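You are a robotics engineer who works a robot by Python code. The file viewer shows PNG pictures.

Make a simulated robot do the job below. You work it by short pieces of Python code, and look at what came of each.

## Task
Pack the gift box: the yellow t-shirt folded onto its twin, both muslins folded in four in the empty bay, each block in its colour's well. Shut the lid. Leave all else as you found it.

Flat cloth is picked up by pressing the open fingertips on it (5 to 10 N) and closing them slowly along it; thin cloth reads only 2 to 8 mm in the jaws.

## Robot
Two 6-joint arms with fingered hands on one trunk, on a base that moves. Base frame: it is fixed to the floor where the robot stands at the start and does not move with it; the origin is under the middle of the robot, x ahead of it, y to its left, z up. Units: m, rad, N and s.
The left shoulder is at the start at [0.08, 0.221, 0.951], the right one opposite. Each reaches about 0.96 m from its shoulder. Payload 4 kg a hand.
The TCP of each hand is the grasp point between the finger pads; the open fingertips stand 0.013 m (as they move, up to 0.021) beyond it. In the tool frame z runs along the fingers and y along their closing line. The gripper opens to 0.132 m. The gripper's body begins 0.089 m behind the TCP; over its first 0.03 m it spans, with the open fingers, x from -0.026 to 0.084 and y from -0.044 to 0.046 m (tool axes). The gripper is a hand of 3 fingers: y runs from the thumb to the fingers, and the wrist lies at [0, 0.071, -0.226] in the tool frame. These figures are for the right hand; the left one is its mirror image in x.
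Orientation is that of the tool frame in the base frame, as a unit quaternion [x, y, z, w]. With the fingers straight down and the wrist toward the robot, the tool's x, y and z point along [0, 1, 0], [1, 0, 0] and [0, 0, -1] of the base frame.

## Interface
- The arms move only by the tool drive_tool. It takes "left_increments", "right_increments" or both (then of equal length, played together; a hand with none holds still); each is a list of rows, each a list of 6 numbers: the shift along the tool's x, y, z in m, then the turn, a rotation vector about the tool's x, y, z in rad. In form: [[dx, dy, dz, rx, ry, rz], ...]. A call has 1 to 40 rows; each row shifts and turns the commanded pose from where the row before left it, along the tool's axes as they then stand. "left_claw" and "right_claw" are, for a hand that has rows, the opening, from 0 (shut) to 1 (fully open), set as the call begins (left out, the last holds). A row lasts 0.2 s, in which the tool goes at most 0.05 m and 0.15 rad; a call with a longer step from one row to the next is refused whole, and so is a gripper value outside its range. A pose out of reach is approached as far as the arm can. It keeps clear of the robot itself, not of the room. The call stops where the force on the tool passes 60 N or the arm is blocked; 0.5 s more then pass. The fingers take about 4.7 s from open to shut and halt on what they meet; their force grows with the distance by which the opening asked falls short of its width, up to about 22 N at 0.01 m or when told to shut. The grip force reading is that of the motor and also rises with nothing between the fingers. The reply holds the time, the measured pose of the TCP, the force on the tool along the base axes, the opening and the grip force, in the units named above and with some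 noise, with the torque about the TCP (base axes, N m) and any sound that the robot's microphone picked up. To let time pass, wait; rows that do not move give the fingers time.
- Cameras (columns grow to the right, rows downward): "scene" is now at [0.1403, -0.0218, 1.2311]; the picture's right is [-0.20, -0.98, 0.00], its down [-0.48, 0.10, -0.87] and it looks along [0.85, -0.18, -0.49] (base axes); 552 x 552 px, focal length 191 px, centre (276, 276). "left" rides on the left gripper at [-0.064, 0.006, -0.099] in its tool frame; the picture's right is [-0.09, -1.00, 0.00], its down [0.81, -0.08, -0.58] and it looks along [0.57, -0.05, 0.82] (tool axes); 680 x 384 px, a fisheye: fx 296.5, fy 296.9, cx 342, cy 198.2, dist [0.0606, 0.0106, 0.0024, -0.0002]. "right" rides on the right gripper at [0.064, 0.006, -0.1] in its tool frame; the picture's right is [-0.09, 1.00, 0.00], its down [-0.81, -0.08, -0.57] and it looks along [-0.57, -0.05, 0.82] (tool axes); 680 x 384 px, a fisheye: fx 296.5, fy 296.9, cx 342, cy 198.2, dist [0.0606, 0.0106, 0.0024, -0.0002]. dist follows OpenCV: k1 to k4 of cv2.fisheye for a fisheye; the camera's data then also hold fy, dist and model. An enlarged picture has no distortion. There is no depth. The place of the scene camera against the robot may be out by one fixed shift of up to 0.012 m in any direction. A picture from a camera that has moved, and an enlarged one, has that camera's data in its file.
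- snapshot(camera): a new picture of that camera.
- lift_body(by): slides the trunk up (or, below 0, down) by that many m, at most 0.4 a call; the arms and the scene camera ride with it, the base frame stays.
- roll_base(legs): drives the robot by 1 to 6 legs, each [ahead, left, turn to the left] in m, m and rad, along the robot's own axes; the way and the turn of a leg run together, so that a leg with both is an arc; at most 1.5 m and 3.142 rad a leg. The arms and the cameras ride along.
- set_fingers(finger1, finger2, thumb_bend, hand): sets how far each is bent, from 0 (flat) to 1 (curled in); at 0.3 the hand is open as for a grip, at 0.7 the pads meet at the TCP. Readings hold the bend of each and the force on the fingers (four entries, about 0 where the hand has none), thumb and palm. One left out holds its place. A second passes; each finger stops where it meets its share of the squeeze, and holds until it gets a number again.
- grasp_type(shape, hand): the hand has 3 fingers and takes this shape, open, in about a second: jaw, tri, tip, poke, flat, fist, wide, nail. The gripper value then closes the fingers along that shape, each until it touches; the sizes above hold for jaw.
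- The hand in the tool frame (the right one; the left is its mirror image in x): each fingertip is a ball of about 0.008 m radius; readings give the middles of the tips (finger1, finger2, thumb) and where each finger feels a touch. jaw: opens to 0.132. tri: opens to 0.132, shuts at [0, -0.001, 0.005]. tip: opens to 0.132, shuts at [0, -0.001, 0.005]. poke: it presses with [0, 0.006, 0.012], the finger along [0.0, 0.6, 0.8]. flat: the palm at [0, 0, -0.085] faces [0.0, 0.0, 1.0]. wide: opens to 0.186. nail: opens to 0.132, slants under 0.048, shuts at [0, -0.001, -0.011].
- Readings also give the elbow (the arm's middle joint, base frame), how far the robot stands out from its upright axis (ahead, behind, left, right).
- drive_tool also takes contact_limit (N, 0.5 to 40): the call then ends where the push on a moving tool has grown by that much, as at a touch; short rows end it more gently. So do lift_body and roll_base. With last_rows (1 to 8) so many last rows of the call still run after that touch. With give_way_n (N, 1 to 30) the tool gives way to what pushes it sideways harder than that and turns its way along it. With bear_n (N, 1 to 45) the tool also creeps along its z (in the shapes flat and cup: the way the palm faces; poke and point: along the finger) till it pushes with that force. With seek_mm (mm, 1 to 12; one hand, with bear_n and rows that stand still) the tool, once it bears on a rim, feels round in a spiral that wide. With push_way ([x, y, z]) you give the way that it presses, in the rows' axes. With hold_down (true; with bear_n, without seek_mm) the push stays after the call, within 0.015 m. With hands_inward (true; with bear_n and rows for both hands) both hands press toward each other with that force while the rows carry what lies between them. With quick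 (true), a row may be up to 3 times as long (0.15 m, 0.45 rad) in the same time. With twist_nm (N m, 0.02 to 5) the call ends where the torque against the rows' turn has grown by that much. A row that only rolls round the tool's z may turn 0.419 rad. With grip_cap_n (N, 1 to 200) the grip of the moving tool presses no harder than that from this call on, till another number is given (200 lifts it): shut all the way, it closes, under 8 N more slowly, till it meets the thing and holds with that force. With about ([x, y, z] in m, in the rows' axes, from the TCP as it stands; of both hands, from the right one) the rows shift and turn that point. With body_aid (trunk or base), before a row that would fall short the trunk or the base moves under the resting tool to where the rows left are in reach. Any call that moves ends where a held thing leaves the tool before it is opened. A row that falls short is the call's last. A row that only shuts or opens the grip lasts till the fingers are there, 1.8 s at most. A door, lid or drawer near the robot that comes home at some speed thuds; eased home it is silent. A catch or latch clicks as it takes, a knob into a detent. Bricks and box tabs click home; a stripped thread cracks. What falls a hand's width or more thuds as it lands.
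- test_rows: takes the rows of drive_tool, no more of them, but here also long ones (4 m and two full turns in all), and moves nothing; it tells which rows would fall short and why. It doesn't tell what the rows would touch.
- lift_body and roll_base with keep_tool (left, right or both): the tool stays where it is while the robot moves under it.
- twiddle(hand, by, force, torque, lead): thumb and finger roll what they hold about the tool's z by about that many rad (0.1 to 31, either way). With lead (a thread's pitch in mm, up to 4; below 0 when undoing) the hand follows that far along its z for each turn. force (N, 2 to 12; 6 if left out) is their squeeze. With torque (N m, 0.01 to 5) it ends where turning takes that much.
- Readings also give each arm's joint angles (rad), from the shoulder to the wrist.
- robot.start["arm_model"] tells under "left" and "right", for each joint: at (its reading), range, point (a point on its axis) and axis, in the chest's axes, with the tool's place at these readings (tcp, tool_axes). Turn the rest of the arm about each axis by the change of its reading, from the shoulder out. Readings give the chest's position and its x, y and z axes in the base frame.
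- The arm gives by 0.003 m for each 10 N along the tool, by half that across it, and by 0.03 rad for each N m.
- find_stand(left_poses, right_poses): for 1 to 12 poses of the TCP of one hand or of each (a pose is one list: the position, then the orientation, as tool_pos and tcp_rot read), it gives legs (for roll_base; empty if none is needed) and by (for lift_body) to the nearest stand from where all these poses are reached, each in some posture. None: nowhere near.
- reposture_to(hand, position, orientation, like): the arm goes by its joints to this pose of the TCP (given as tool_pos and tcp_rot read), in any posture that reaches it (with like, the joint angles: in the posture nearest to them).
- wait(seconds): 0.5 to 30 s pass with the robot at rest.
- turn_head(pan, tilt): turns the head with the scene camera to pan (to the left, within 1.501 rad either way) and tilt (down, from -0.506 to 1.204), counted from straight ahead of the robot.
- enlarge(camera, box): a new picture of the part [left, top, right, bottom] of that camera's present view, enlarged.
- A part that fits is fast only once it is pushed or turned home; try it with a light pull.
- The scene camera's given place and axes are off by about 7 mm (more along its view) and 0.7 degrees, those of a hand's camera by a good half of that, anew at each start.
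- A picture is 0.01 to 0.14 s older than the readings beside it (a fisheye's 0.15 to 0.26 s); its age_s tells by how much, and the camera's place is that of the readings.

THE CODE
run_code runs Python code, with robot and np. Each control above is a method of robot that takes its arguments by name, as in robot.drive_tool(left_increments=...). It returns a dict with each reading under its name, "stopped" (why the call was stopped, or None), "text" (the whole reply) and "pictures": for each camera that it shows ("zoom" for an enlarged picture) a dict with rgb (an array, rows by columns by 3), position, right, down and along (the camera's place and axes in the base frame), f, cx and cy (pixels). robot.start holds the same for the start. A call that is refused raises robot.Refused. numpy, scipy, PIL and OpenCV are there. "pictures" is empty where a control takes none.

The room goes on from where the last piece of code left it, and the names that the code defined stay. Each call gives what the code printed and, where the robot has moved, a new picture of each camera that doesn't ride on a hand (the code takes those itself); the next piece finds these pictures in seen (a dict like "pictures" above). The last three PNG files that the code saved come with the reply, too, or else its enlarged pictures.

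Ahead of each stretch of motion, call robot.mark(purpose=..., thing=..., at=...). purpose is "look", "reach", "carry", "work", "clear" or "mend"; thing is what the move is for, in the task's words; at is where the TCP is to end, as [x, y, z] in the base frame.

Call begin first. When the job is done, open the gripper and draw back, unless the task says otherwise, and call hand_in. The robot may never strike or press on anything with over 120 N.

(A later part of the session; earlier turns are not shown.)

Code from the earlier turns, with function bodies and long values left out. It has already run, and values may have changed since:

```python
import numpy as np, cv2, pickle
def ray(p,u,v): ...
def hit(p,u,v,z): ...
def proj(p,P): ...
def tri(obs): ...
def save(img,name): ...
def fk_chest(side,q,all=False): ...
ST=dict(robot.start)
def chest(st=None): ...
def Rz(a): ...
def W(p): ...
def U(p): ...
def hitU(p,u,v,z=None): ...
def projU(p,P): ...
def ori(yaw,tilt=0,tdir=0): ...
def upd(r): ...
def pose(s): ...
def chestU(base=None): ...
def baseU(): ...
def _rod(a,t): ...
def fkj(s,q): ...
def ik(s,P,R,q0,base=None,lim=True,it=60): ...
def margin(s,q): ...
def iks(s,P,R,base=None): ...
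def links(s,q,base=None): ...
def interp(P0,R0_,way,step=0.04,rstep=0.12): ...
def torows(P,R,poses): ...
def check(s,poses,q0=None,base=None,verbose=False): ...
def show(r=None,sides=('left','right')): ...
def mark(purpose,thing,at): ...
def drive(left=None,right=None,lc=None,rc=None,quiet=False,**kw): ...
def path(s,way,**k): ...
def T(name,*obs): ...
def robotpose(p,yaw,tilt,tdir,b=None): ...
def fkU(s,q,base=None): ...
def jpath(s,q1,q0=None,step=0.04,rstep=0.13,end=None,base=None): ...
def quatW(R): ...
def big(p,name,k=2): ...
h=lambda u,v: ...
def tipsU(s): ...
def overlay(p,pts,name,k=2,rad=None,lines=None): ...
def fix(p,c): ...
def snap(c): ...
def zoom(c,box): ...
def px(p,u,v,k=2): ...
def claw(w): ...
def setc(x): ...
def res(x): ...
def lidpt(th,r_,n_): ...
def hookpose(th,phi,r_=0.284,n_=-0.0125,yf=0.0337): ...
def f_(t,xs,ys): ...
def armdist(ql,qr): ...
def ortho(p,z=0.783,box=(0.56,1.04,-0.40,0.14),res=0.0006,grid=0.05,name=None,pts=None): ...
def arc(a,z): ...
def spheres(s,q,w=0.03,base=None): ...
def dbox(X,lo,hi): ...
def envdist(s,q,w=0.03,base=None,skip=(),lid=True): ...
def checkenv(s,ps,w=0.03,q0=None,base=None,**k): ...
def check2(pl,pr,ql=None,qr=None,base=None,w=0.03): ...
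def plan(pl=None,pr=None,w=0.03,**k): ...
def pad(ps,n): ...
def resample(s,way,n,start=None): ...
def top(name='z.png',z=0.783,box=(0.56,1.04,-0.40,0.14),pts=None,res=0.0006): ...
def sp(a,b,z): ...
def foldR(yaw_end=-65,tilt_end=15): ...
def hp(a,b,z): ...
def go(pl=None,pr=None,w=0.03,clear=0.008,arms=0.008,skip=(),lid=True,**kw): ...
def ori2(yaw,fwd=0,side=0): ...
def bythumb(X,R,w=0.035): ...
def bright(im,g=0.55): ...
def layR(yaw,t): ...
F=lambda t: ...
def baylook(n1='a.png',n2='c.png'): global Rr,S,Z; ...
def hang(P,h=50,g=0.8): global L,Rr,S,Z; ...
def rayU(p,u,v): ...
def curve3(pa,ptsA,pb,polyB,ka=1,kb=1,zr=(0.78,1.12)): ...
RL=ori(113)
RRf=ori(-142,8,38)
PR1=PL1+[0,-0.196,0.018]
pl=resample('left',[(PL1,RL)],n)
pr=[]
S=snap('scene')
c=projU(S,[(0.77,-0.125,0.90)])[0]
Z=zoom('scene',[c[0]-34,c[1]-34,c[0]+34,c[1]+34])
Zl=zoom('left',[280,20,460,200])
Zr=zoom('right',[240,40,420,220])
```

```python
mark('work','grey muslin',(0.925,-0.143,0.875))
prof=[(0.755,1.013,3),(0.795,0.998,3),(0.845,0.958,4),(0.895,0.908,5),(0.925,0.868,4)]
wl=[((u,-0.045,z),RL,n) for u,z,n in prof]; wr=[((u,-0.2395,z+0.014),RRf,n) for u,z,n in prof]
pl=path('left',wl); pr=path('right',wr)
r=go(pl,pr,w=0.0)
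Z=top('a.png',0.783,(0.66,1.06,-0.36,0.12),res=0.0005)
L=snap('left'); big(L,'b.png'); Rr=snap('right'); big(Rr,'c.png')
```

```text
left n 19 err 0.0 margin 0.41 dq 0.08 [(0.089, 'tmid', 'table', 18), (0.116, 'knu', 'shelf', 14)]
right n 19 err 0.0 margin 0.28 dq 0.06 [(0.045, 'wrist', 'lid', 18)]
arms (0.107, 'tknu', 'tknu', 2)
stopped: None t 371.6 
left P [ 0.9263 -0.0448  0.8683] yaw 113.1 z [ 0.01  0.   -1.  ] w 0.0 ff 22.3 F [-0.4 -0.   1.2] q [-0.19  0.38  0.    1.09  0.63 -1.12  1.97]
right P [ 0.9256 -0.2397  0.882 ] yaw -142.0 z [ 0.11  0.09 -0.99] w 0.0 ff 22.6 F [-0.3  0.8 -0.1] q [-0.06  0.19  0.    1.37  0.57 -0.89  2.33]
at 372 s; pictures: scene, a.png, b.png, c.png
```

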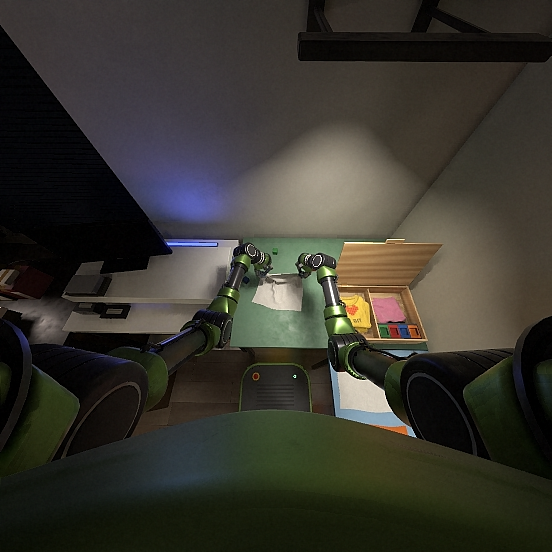

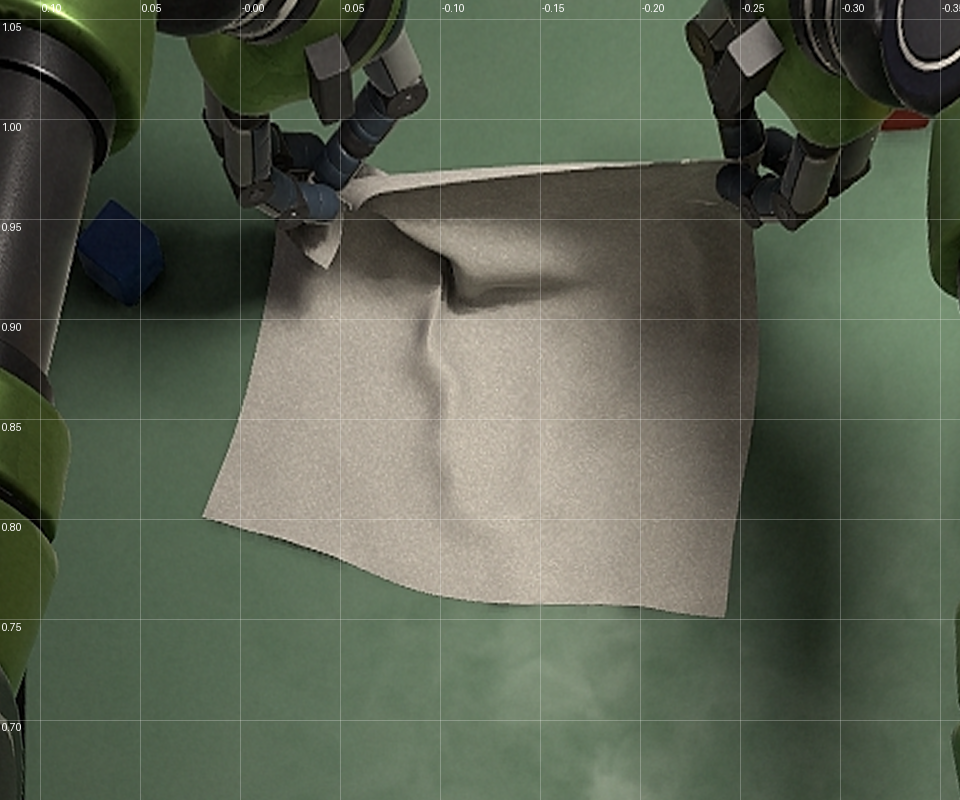

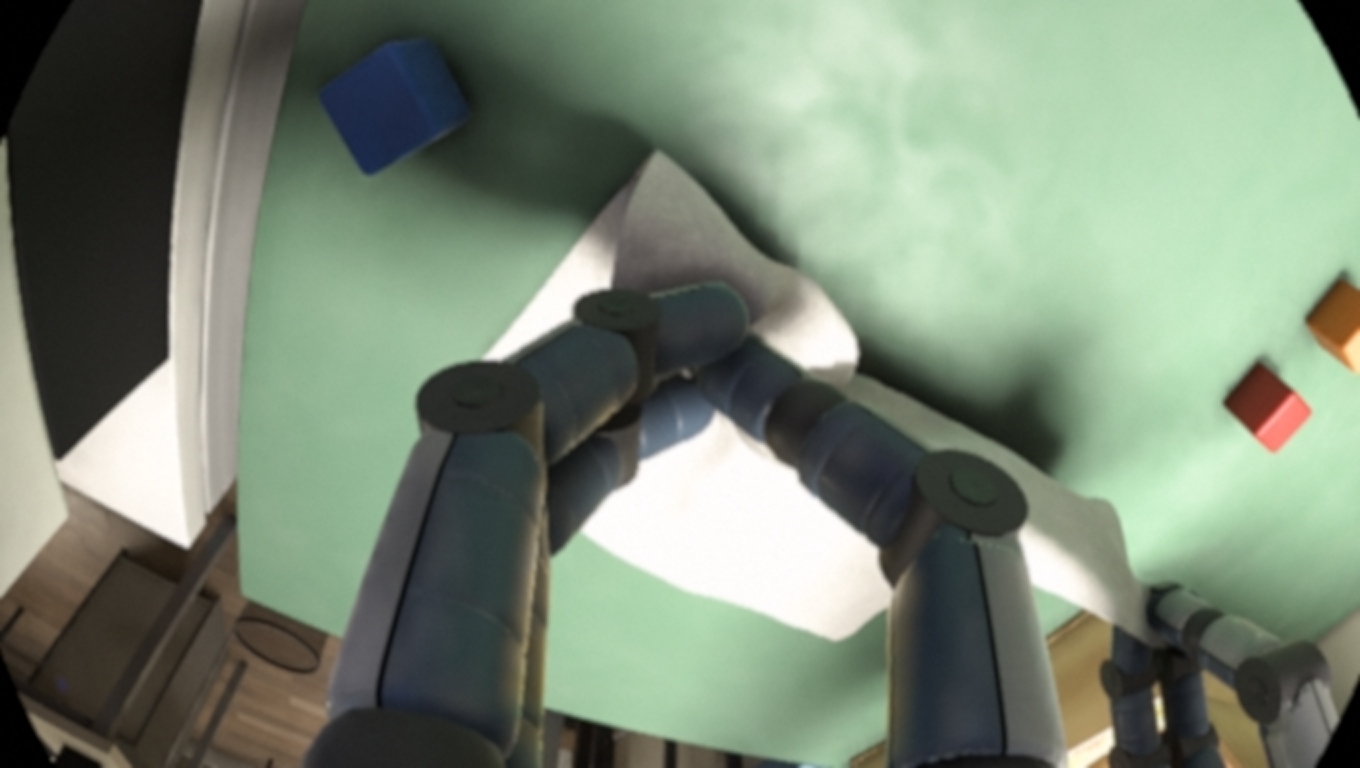

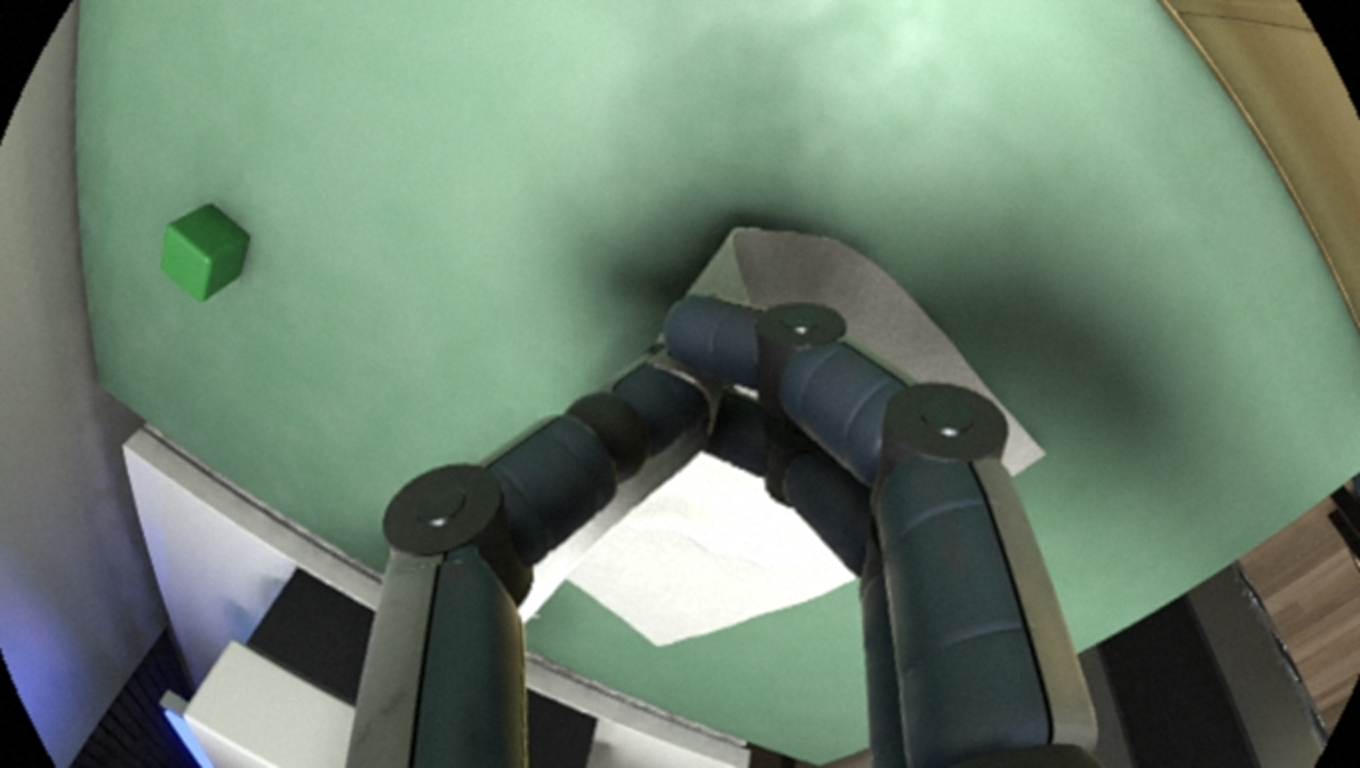

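```python
mark('work','grey muslin',(0.795,-0.138,0.806))
RL2=ori(103); RR2=ori(-152,8,28)
wl=[((0.885,-0.044,0.866),ori(110),4),((0.845,-0.042,0.85),ori(106),4),((0.818,-0.041,0.833),RL2,3),((0.821,-0.044,0.808),RL2,3)]
wr=[((0.87,-0.237,0.873),ori(-145,8,35),4),((0.815,-0.233,0.85),ori(-149,8,31),4),((0.78,-0.231,0.826),RR2,3),((0.769,-0.231,0.806),RR2,3)]
pl=path('left',wl); pr=path('right',wr)
print([round(float(np.linalg.norm(a[0]-b[0])),3) for a,b in zip(pl,pr)])
r=go(pl,pr,w=0.0)
Z=top('a.png',0.785,(0.68,1.0,-0.32,0.08),res=0.0004)
L=snap('left'); big(L,'b.png'); Rr=snap('right'); big(Rr,'c.png')
```

```text
[0.195, 0.194, 0.194, 0.194, 0.193, 0.193, 0.193, 0.193, 0.193, 0.194, 0.194, 0.194, 0.194, 0.194]
left n 14 err 0.0002 margin 0.8 dq 0.04 [(0.029, 'tmid', 'table', 13)]
right n 14 err 0.0001 margin 0.39 dq 0.04 [(0.023, 'mid', 'table', 13), (0.055, 'wrist', 'lid', 0)]
arms (0.104, 'tknu', 'tknu', 5)
stopped: None t 375.8 
left P [ 0.821  -0.044   0.8075] yaw 102.9 z [-0.  0. -1.] w 0.0 ff 21.7 F [0.5 0.8 1.3] q [-0.21  0.15  0.    1.23  0.7  -1.15  1.78]
right P [ 0.769  -0.2309  0.8056] yaw -152.2 z [ 0.13  0.06 -0.99] w 0.0 ff 22.2 F [0.3 0.3 0.6] q [-0.18 -0.21  0.    1.57  0.41 -0.58  2.58]
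at 376 s; pictures: scene, a.png, b.png, c.png
```

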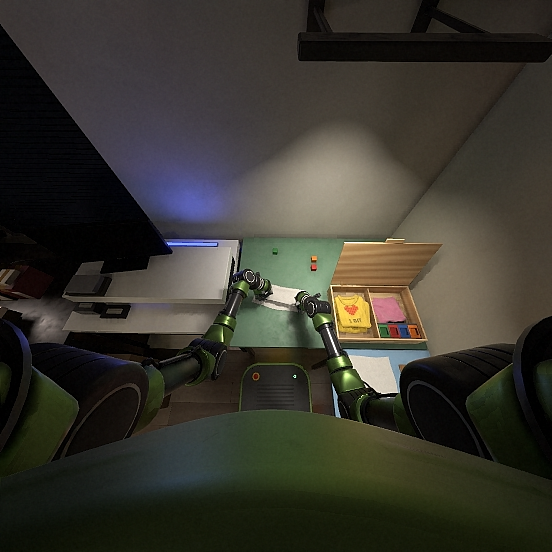

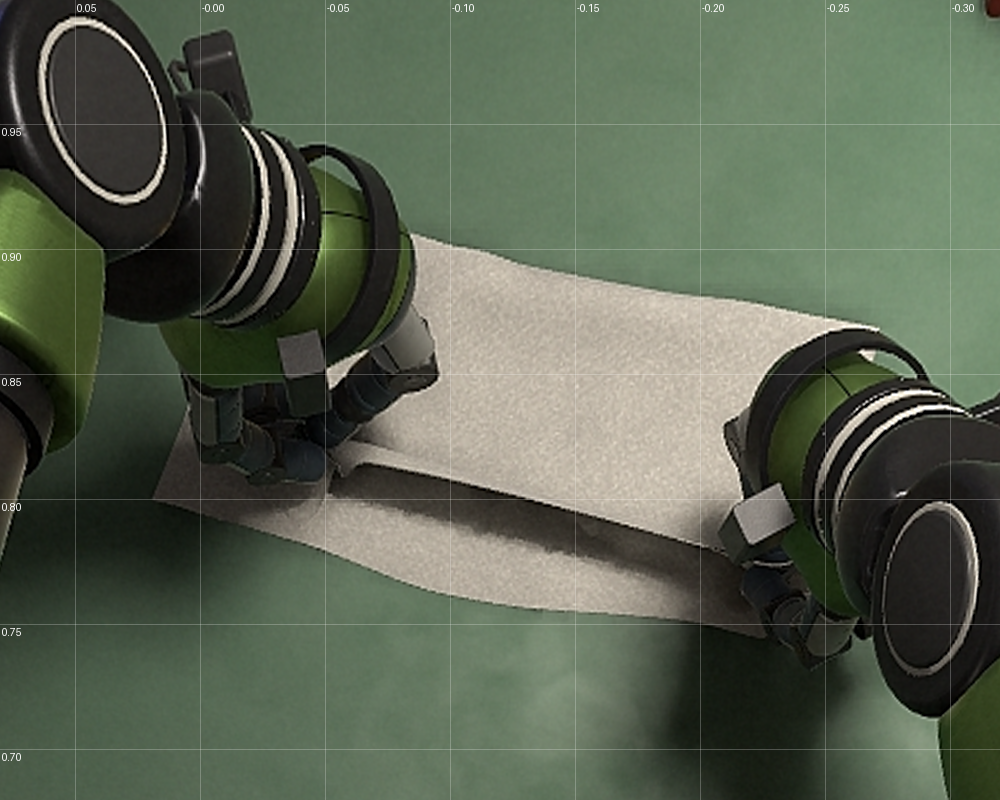

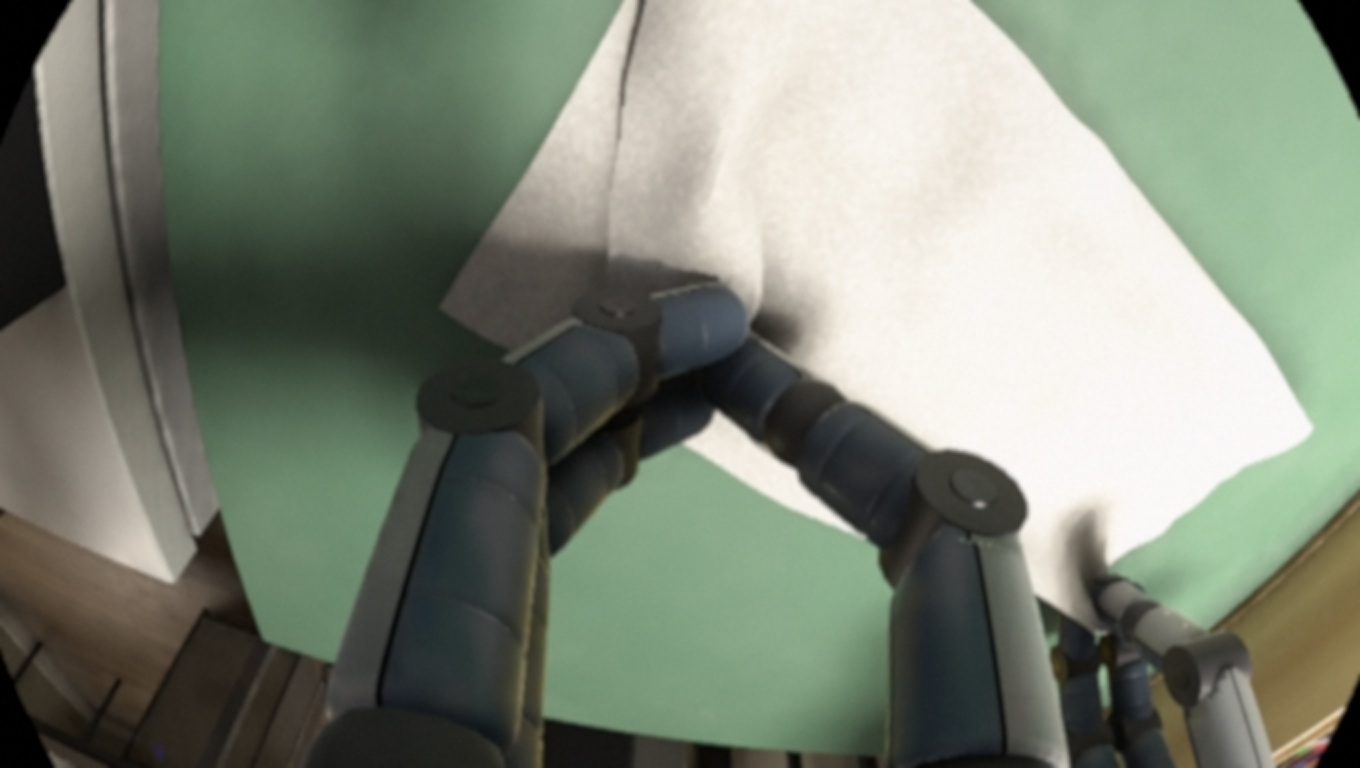

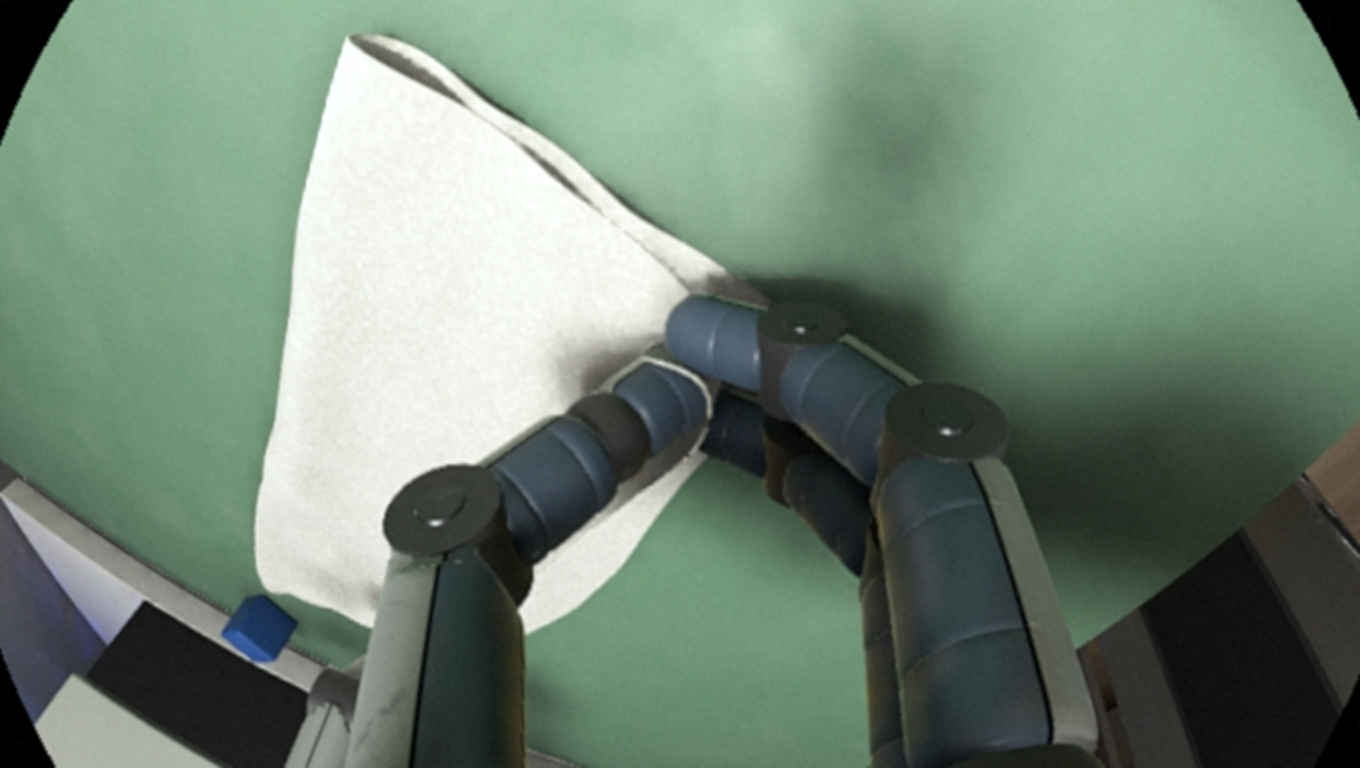

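```python
mark('work','grey muslin',(0.786,-0.137,0.798))
pl=path('left',[((0.808,-0.0415,0.805),RL2,2),((0.808,-0.0415,0.799),RL2,1)]); pr=path('right',[((0.766,-0.232,0.803),RR2,2),((0.766,-0.232,0.798),RR2,1)])
r=go(pl,pr,w=0.0,quiet=True)
r=drive(right=[pose('right')]*4,bear_n=5,hold_down=True)
P,_=pose('left'); d=np.array([-0.10,0.995,0]); P[2]=0.797
pl=path('left',[(P+0.004*d,RL2,2),(P+0.012*d,RL2,2),(P+0.066*d,RL2,6),(P+0.072*d+[0,0,0.035],RL2,2)])
r=go(pl,None,w=0.018,lc=claw(0.018))
Z=top('a.png',0.785,(0.68,1.0,-0.32,0.08),res=0.0004)
L=snap('left'); big(L,'b.png'); Zl=zoom('left',[290,40,500,250]); save(bright(Zl['rgb'],0.8),'c.png')
```

```text
left n 3 err 0.0001 margin 0.86 dq 0.03 [(0.02, 'tmid', 'table', 2)]
right n 3 err 0.0001 margin 0.43 dq 0.02 [(0.015, 'mid', 'table', 2)]
arms (0.105, 'tknu', 'tknu', 0)
stopped: None t 378.1 
right P [ 0.7675 -0.232   0.7938] yaw -152.2 z [ 0.13  0.06 -0.99] w 0.0 ff 21.6 F [-0.8 -0.2  4.6] q [-0.18 -0.2   0.    1.52  0.44 -0.55  2.55]
left n 12 err 0.0001 margin 0.68 dq 0.07 [(0.018, 'mid', 'table', 1), (0.035, 'knu', 'shelf', 11)]
arms (0.098, 'tknu', 'tknu', 0)
stopped: None t 381.2 
left P [0.8001 0.0309 0.8306] yaw 102.9 z [-0.01  0.   -1.  ] w 0.0179 ff 0.1 F [0.6 0.7 0.2] q [-0.04  0.05  0.    1.42  0.7  -1.33  1.7 ]
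at 381 s; pictures: scene, a.png, b.png, c.png
```

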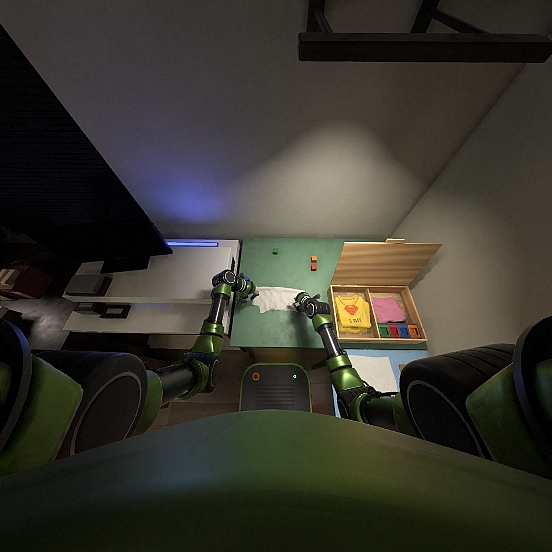

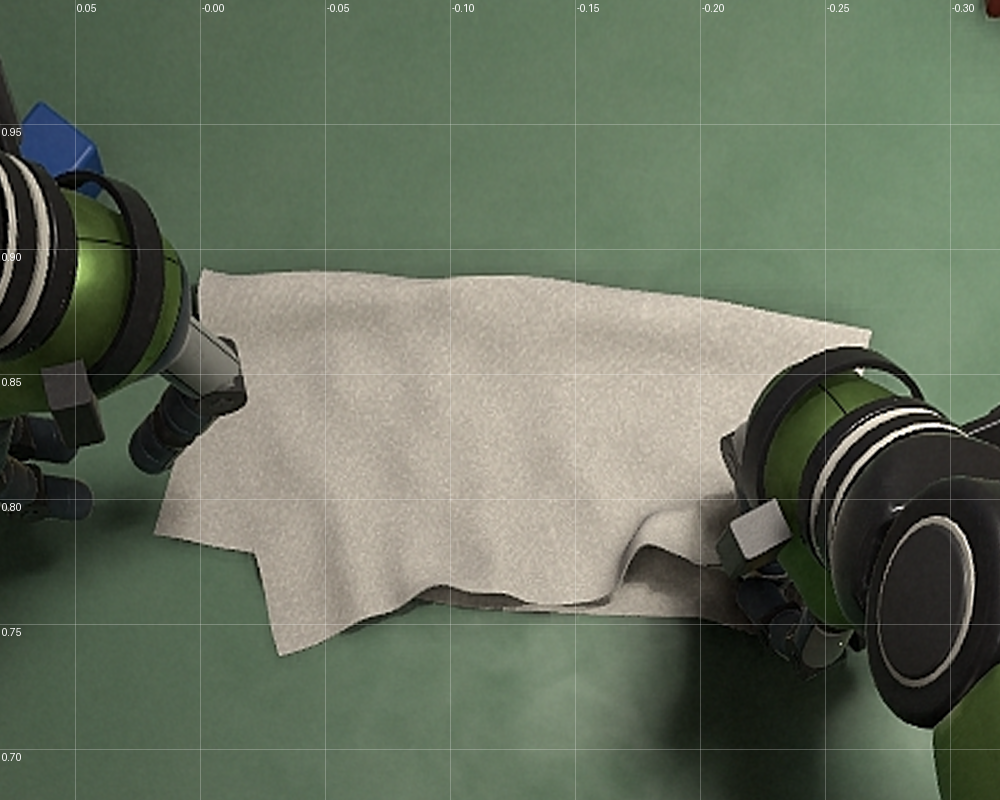

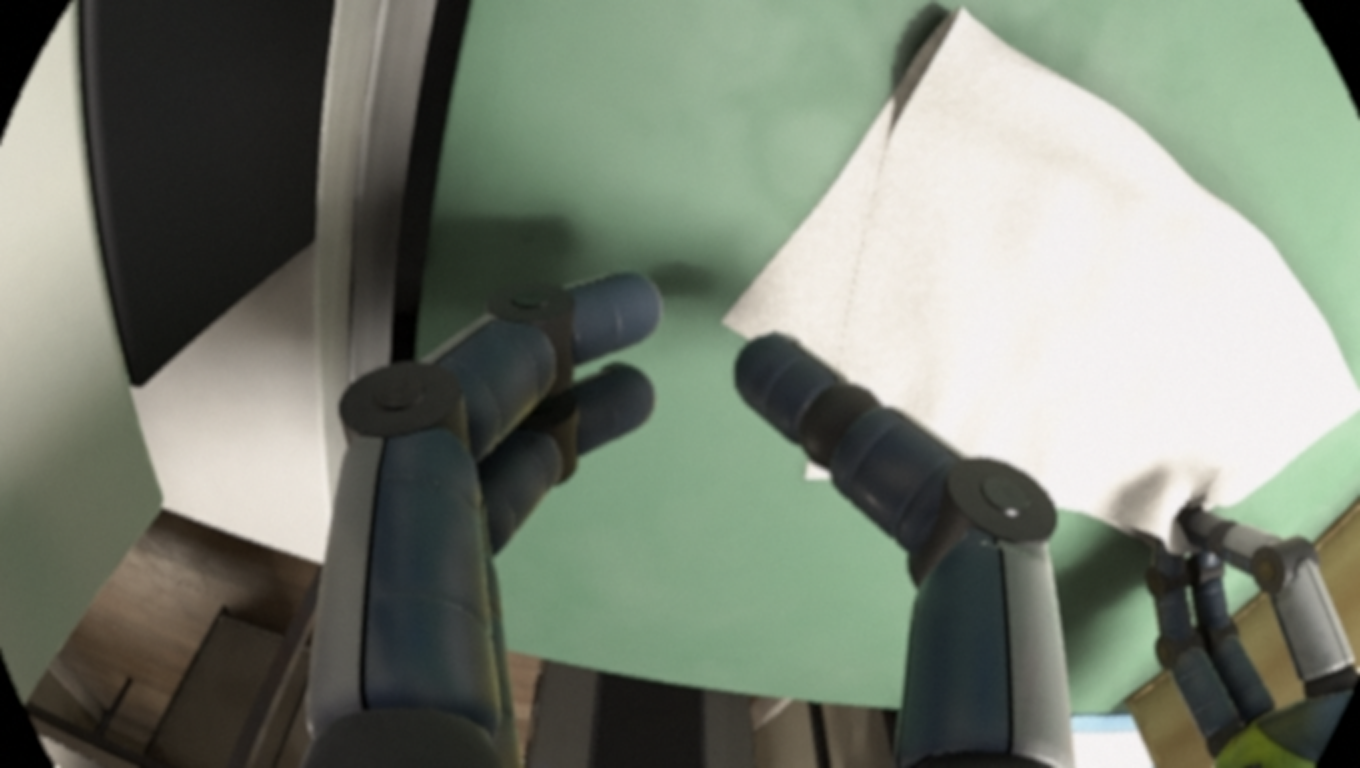

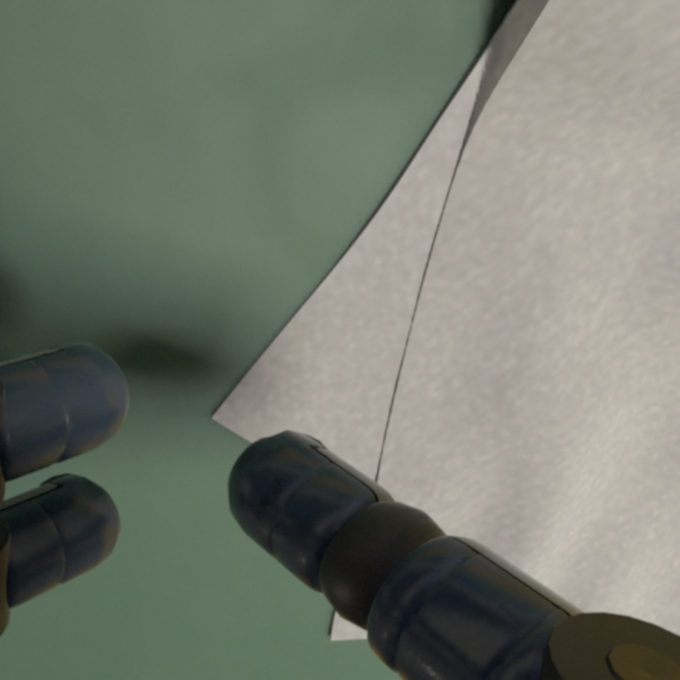

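```python
print(hitU(Zl,330,639,0.782).round(4),hitU(Zl,212,417,0.782).round(4))
RL=ori(108); yv=RL[:,1]; Pt=np.array([0.757,-0.034,0.7985])-0.025*yv
mark('mend','grey muslin',Pt); print(Pt)
pl=path('left',[((0.775,-0.03,0.835),RL,3),(Pt+[0,0,0.02],RL,3),(Pt,RL,3)])
r=go(pl,None,w=0.033,lc=claw(0.033))
r=drive(left=[pose('left')]*6,bear_n=7)
print(tipsU('left')); show(None,['right'])
Zl=zoom('left',[260,80,450,270]); save(bright(Zl['rgb'],0.8),'b.png')
Z=top('a.png',0.785,(0.68,1.0,-0.32,0.08),res=0.0004)
```

```text
[ 0.7391 -0.0314  0.782 ] [0.7896 0.0196 0.782 ]
[ 0.7647 -0.0578  0.7985]
left n 9 err 0.0002 margin 0.73 dq 0.08 [(0.02, 'tmid', 'table', 8), (0.049, 'knu', 'shelf', 0)]
arms (0.077, 'tknu', 'tknu', 6)
stopped: None t 383.5 
left P [ 0.7654 -0.0585  0.7995] yaw 108.1 z [-0. -0. -1.] w 0.0326 ff 0.0 F [0.6 1.7 1.1] q [-0.29 -0.01  0.    1.39  0.66 -1.04  1.92]
stopped: None t 384.9 
left P [ 0.7657 -0.0588  0.7953] yaw 108.1 z [ 0. -0. -1.] w 0.033 ff 0.1 F [-0.2  1.6  6.9] q [-0.29 -0.    0.    1.37  0.67 -1.03  1.92]
[[ 0.7696 -0.032   0.7906]
 [ 0.7466 -0.0388  0.7889]
 [ 0.7727 -0.0828  0.791 ]]
right P [ 0.7683 -0.231   0.7935] yaw -152.2 z [ 0.13  0.07 -0.99] w 0.0 ff 22.1 F [ 0.8 -0.   4.2] q [-0.18 -0.2   0.    1.52  0.44 -0.55  2.55]
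at 385 s; pictures: scene, b.png, a.png
```

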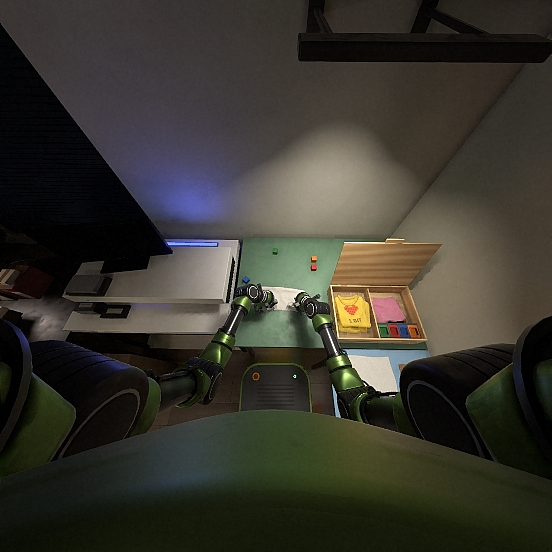

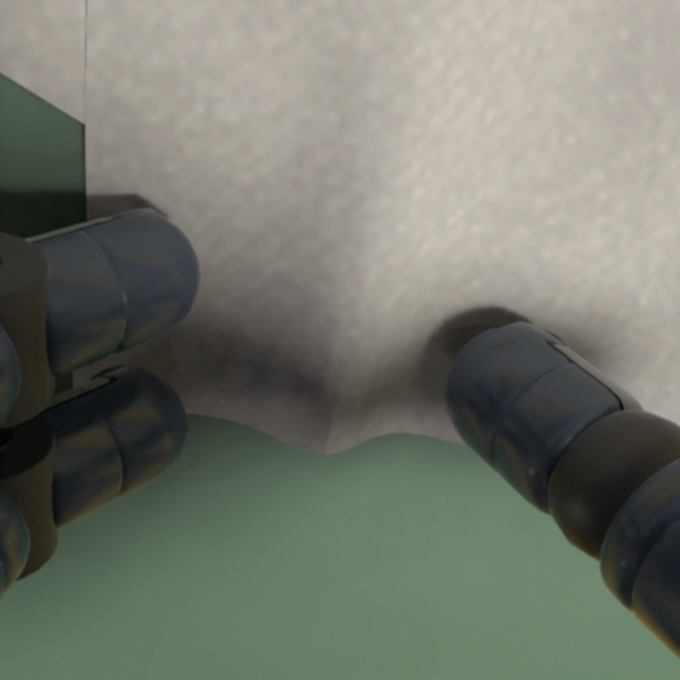

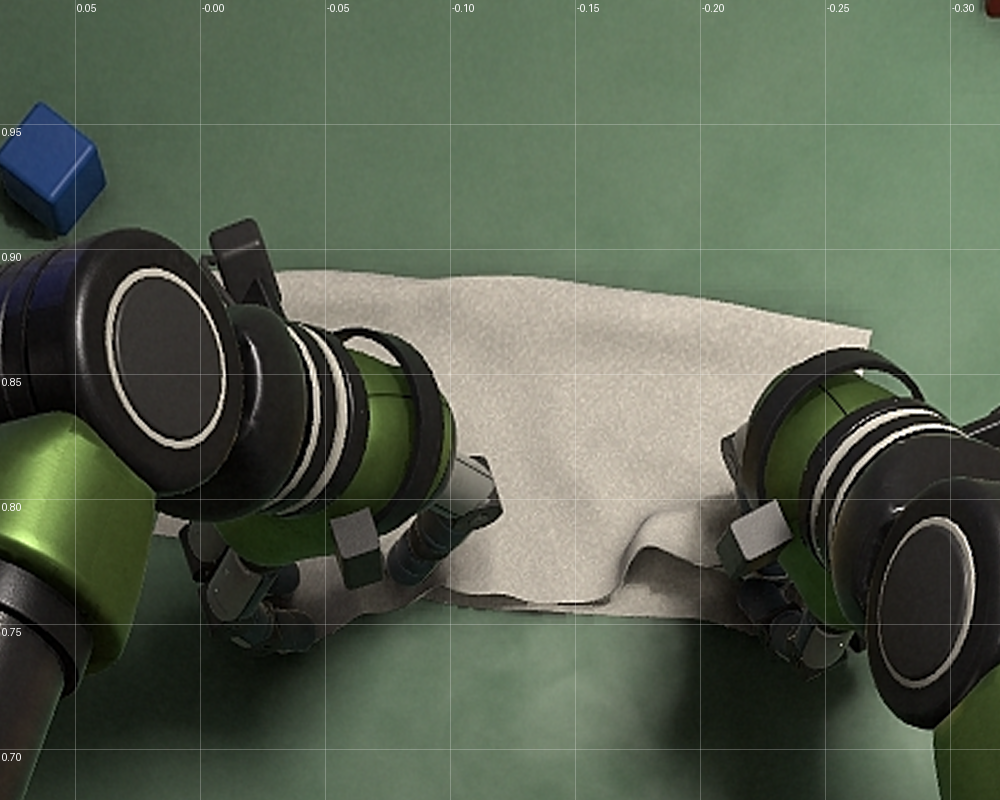

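```python
r=drive(left=[pose('left')]*8,lc=0,bear_n=7)
print(ST['left_fingertips'])
if ST['left_fingertips'][2][1]<-0.005:
    mark('mend','grey muslin',(0.775,-0.055,0.83))
    pl=path('left',[((0.766,-0.058,0.808),RL,2),((0.775,-0.055,0.83),RL,2)])
    r=go(pl,None,w=0.0); print(ST['left_fingertips'])
Zl=zoom('left',[230,40,470,280]); save(bright(Zl['rgb'],0.8),'b.png')
Z=top('a.png',0.785,(0.68,1.0,-0.32,0.08),res=0.0004)
Zr=zoom('right',[170,230,370,384]); save(bright(Zr['rgb'],0.8),'c.png')
```

```text
stopped: None t 388.2 
left P [ 0.7661 -0.0593  0.7953] yaw 108.1 z [ 0.01 -0.01 -1.  ] w 0.0 ff 22.1 F [ 0.7 -0.3  6.4] q [-0.29 -0.    0.    1.37  0.68 -1.03  1.91]
[[-0.0117, 0.0031, 0.005], [0.0123, 0.0016, 0.0059], [0.0003, -0.0078, 0.0036]]
left n 4 err 0.0001 margin 0.88 dq 0.03 [(0.023, 'mid', 'table', 0)]
arms (0.089, 'tknu', 'tknu', 0)
stopped: None t 389.5 
left P [ 0.7743 -0.0543  0.8271] yaw 108.1 z [ 0.  0. -1.] w 0.0 ff 22.4 F [-0.   1.7  0.5] q [-0.28 -0.01  0.    1.47  0.63 -1.12  1.97]
[[-0.0117, 0.0031, 0.005], [0.0123, 0.0016, 0.0059], [0.0003, -0.0078, 0.0036]]
at 389 s; pictures: scene, b.png, a.png, c.png
```

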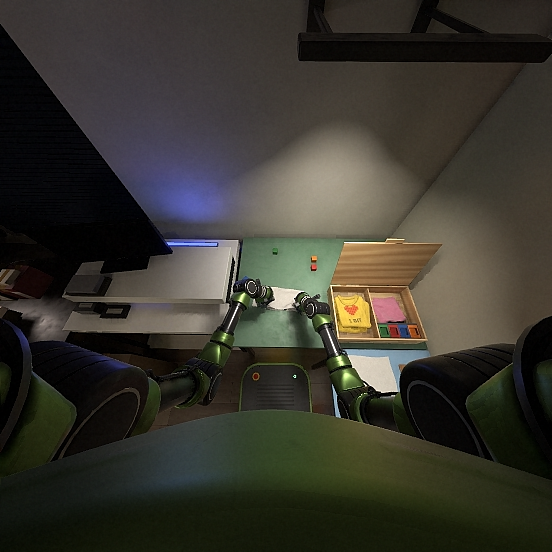

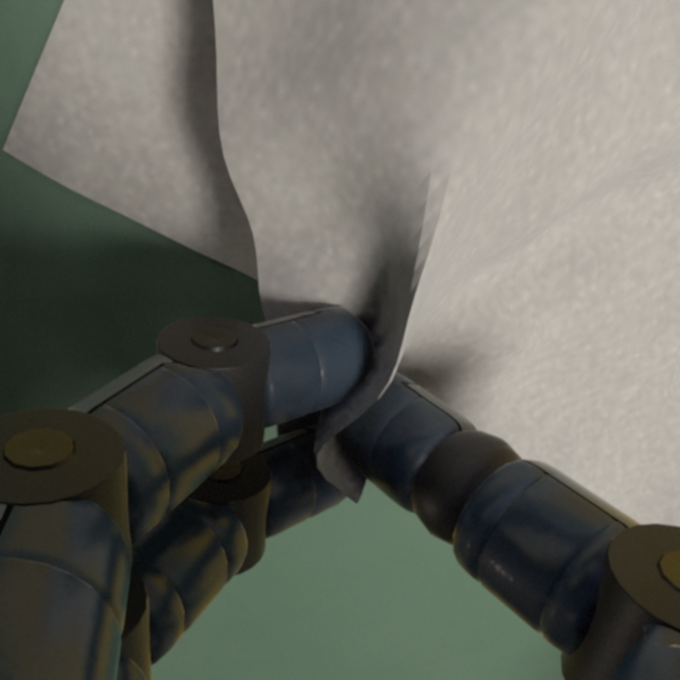

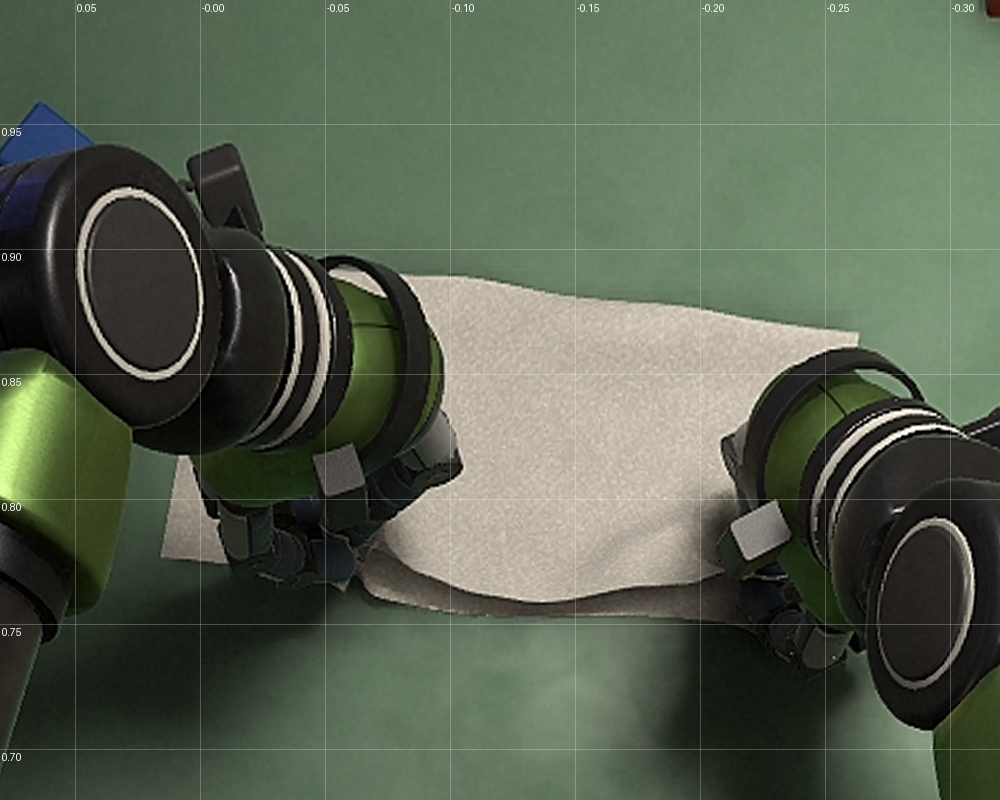

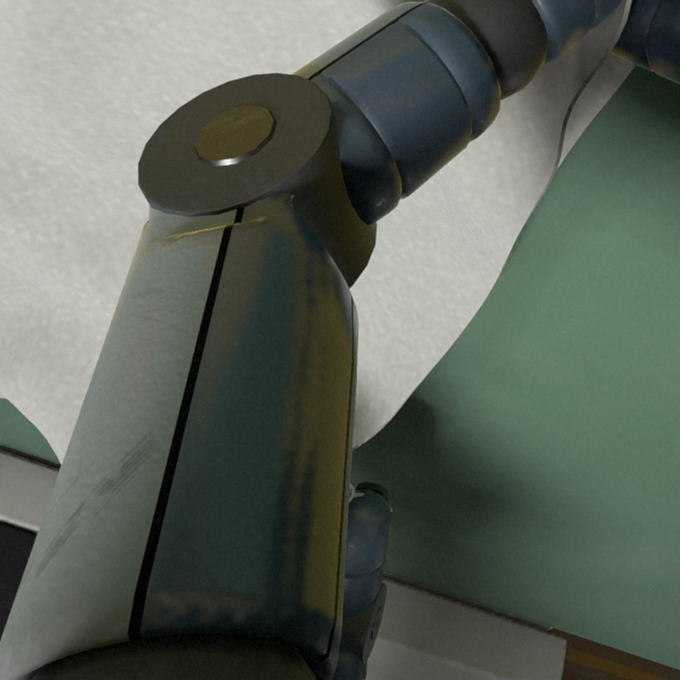

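```python
RL=ori(98)
mark('mend','grey muslin',(0.787,-0.031,0.806))
pl=path('left',[((0.805,-0.046,0.848),ori(103),3),((0.828,-0.044,0.845),RL,2),((0.805,-0.034,0.826),RL,3),((0.788,-0.031,0.806),RL,3)])
print([round(float(np.linalg.norm(a[0]-pose('right')[0])),3) for a in pl])
r=go(pl,None,w=0.0)
Zl=zoom('left',[200,20,470,290]); save(bright(Zl['rgb'],0.8),'b.png')
Z=top('a.png',0.785,(0.68,1.0,-0.32,0.08),res=0.0004)
L=snap('left'); big(L,'c.png')
```

```text
[0.185, 0.19, 0.196, 0.199, 0.203, 0.202, 0.202, 0.203, 0.202, 0.201, 0.201]
left n 11 err 0.0001 margin 0.72 dq 0.06 [(0.027, 'tmid', 'table', 10)]
arms (0.099, 'tknu', 'tknu', 0)
stopped: None t 392.1 
left P [ 0.7881 -0.0319  0.8067] yaw 98.0 z [-0.01 -0.   -1.  ] w 0.0 ff 22.2 F [ 1.1 -2.8  0.9] q [-0.19  0.07  0.    1.32  0.7  -1.23  1.71]
at 392 s; pictures: scene, b.png, a.png, c.png
```

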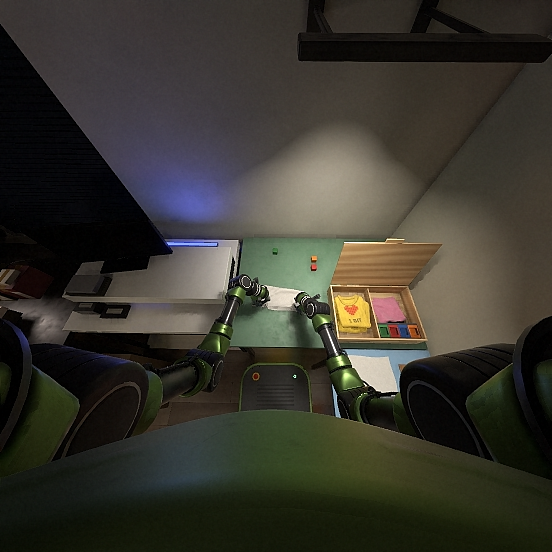

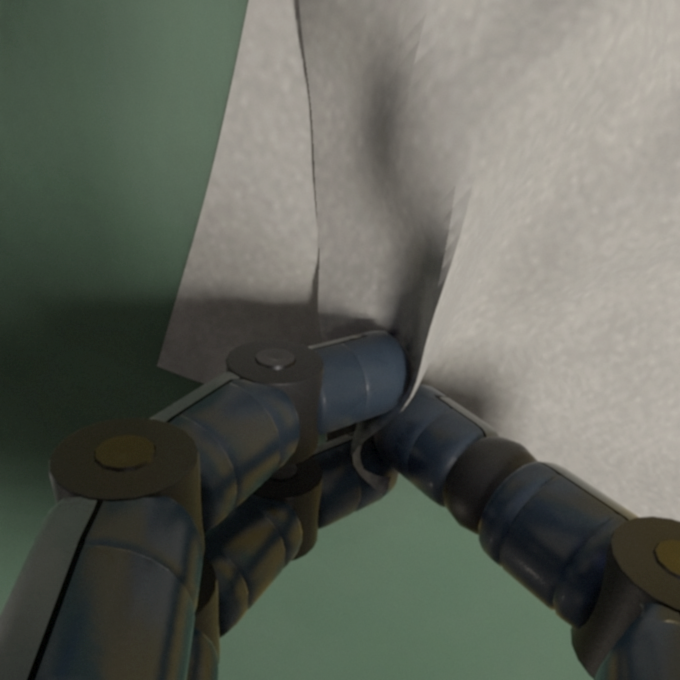

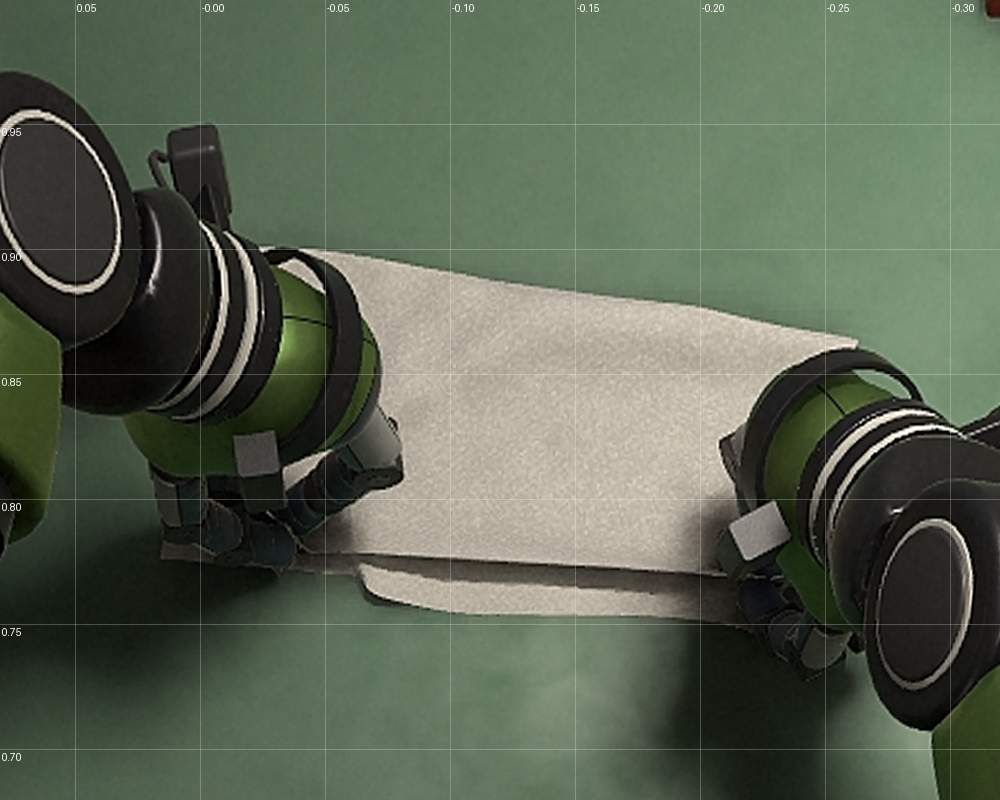

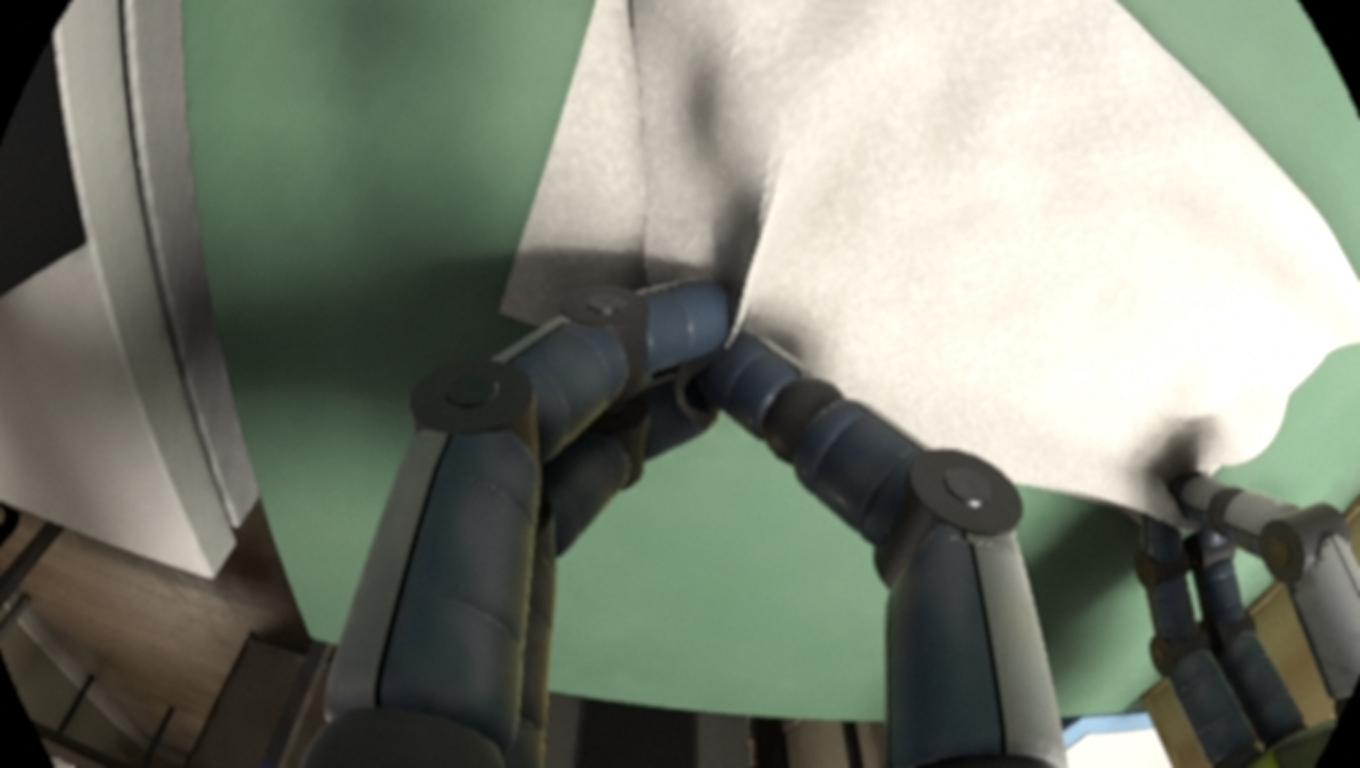

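```python
mark('work','grey muslin',(0.785,0.03,0.797))
P=np.array([0.788,-0.034,0.797]); d=np.array([-0.05,0.999,0])
pl=path('left',[(P,RL,2)]); r=go(pl,None,w=0.0,quiet=True)
pl=path('left',[(P+0.004*d,RL,2),(P+0.012*d,RL,2),(P+0.062*d,RL,6),(P+0.068*d+[0,0,0.035],RL,2)])
r=go(pl,None,w=0.018,lc=claw(0.018))
mark('clear','grey muslin',(0.74,-0.247,0.835))
Q,R_=pose('right'); e=np.array([-0.92,-0.39,0]); Q[2]=0.80
pr=path('right',[(Q+0.002*e,R_,2),(Q+0.008*e,R_,2),(Q+0.028*e,R_,3),(Q+0.034*e+[0,0,0.035],R_,2)])
r=go(None,pr,w=0.018,rc=claw(0.018))
Z=top('a.png',0.785,(0.68,1.0,-0.32,0.08),res=0.0004)
Zl=zoom('left',[290,0,540,250]); save(bright(Zl['rgb'],0.8),'b.png')
Zr=zoom('right',[60,0,360,300]); save(bright(Zr['rgb'],0.8),'c.png')
```

```text
left n 2 err 0.0001 margin 0.8 dq 0.03 [(0.018, 'tmid', 'table', 1)]
arms (0.11, 'tknu', 'tknu', 1)
left n 12 err 0.0001 margin 0.61 dq 0.07 [(0.018, 'mid', 'table', 0), (0.031, 'knu', 'shelf', 11)]
arms (0.104, 'tknu', 'tknu', 0)
stopped: None t 395.7 
left P [0.7839 0.0346 0.8313] yaw 98.0 z [ 0.    0.01 -1.  ] w 0.0181 ff 0.1 F [0.4 0.4 0.3] q [-0.03  0.01  0.    1.46  0.7  -1.39  1.63]
right n 9 err 0.0001 margin 0.42 dq 0.07 [(0.012, 'mid', 'table', 0)]
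arms (0.173, 'tknu', 'tknu', 0)
stopped: None t 398.4 
right P [ 0.736  -0.2446  0.8328] yaw -152.2 z [ 0.13  0.06 -0.99] w 0.0195 ff 0.1 F [-0.5 -0.1 -0.5] q [-0.15 -0.32  0.    1.74  0.41 -0.65  2.58]
at 398 s; pictures: scene, a.png, b.png, c.png
```

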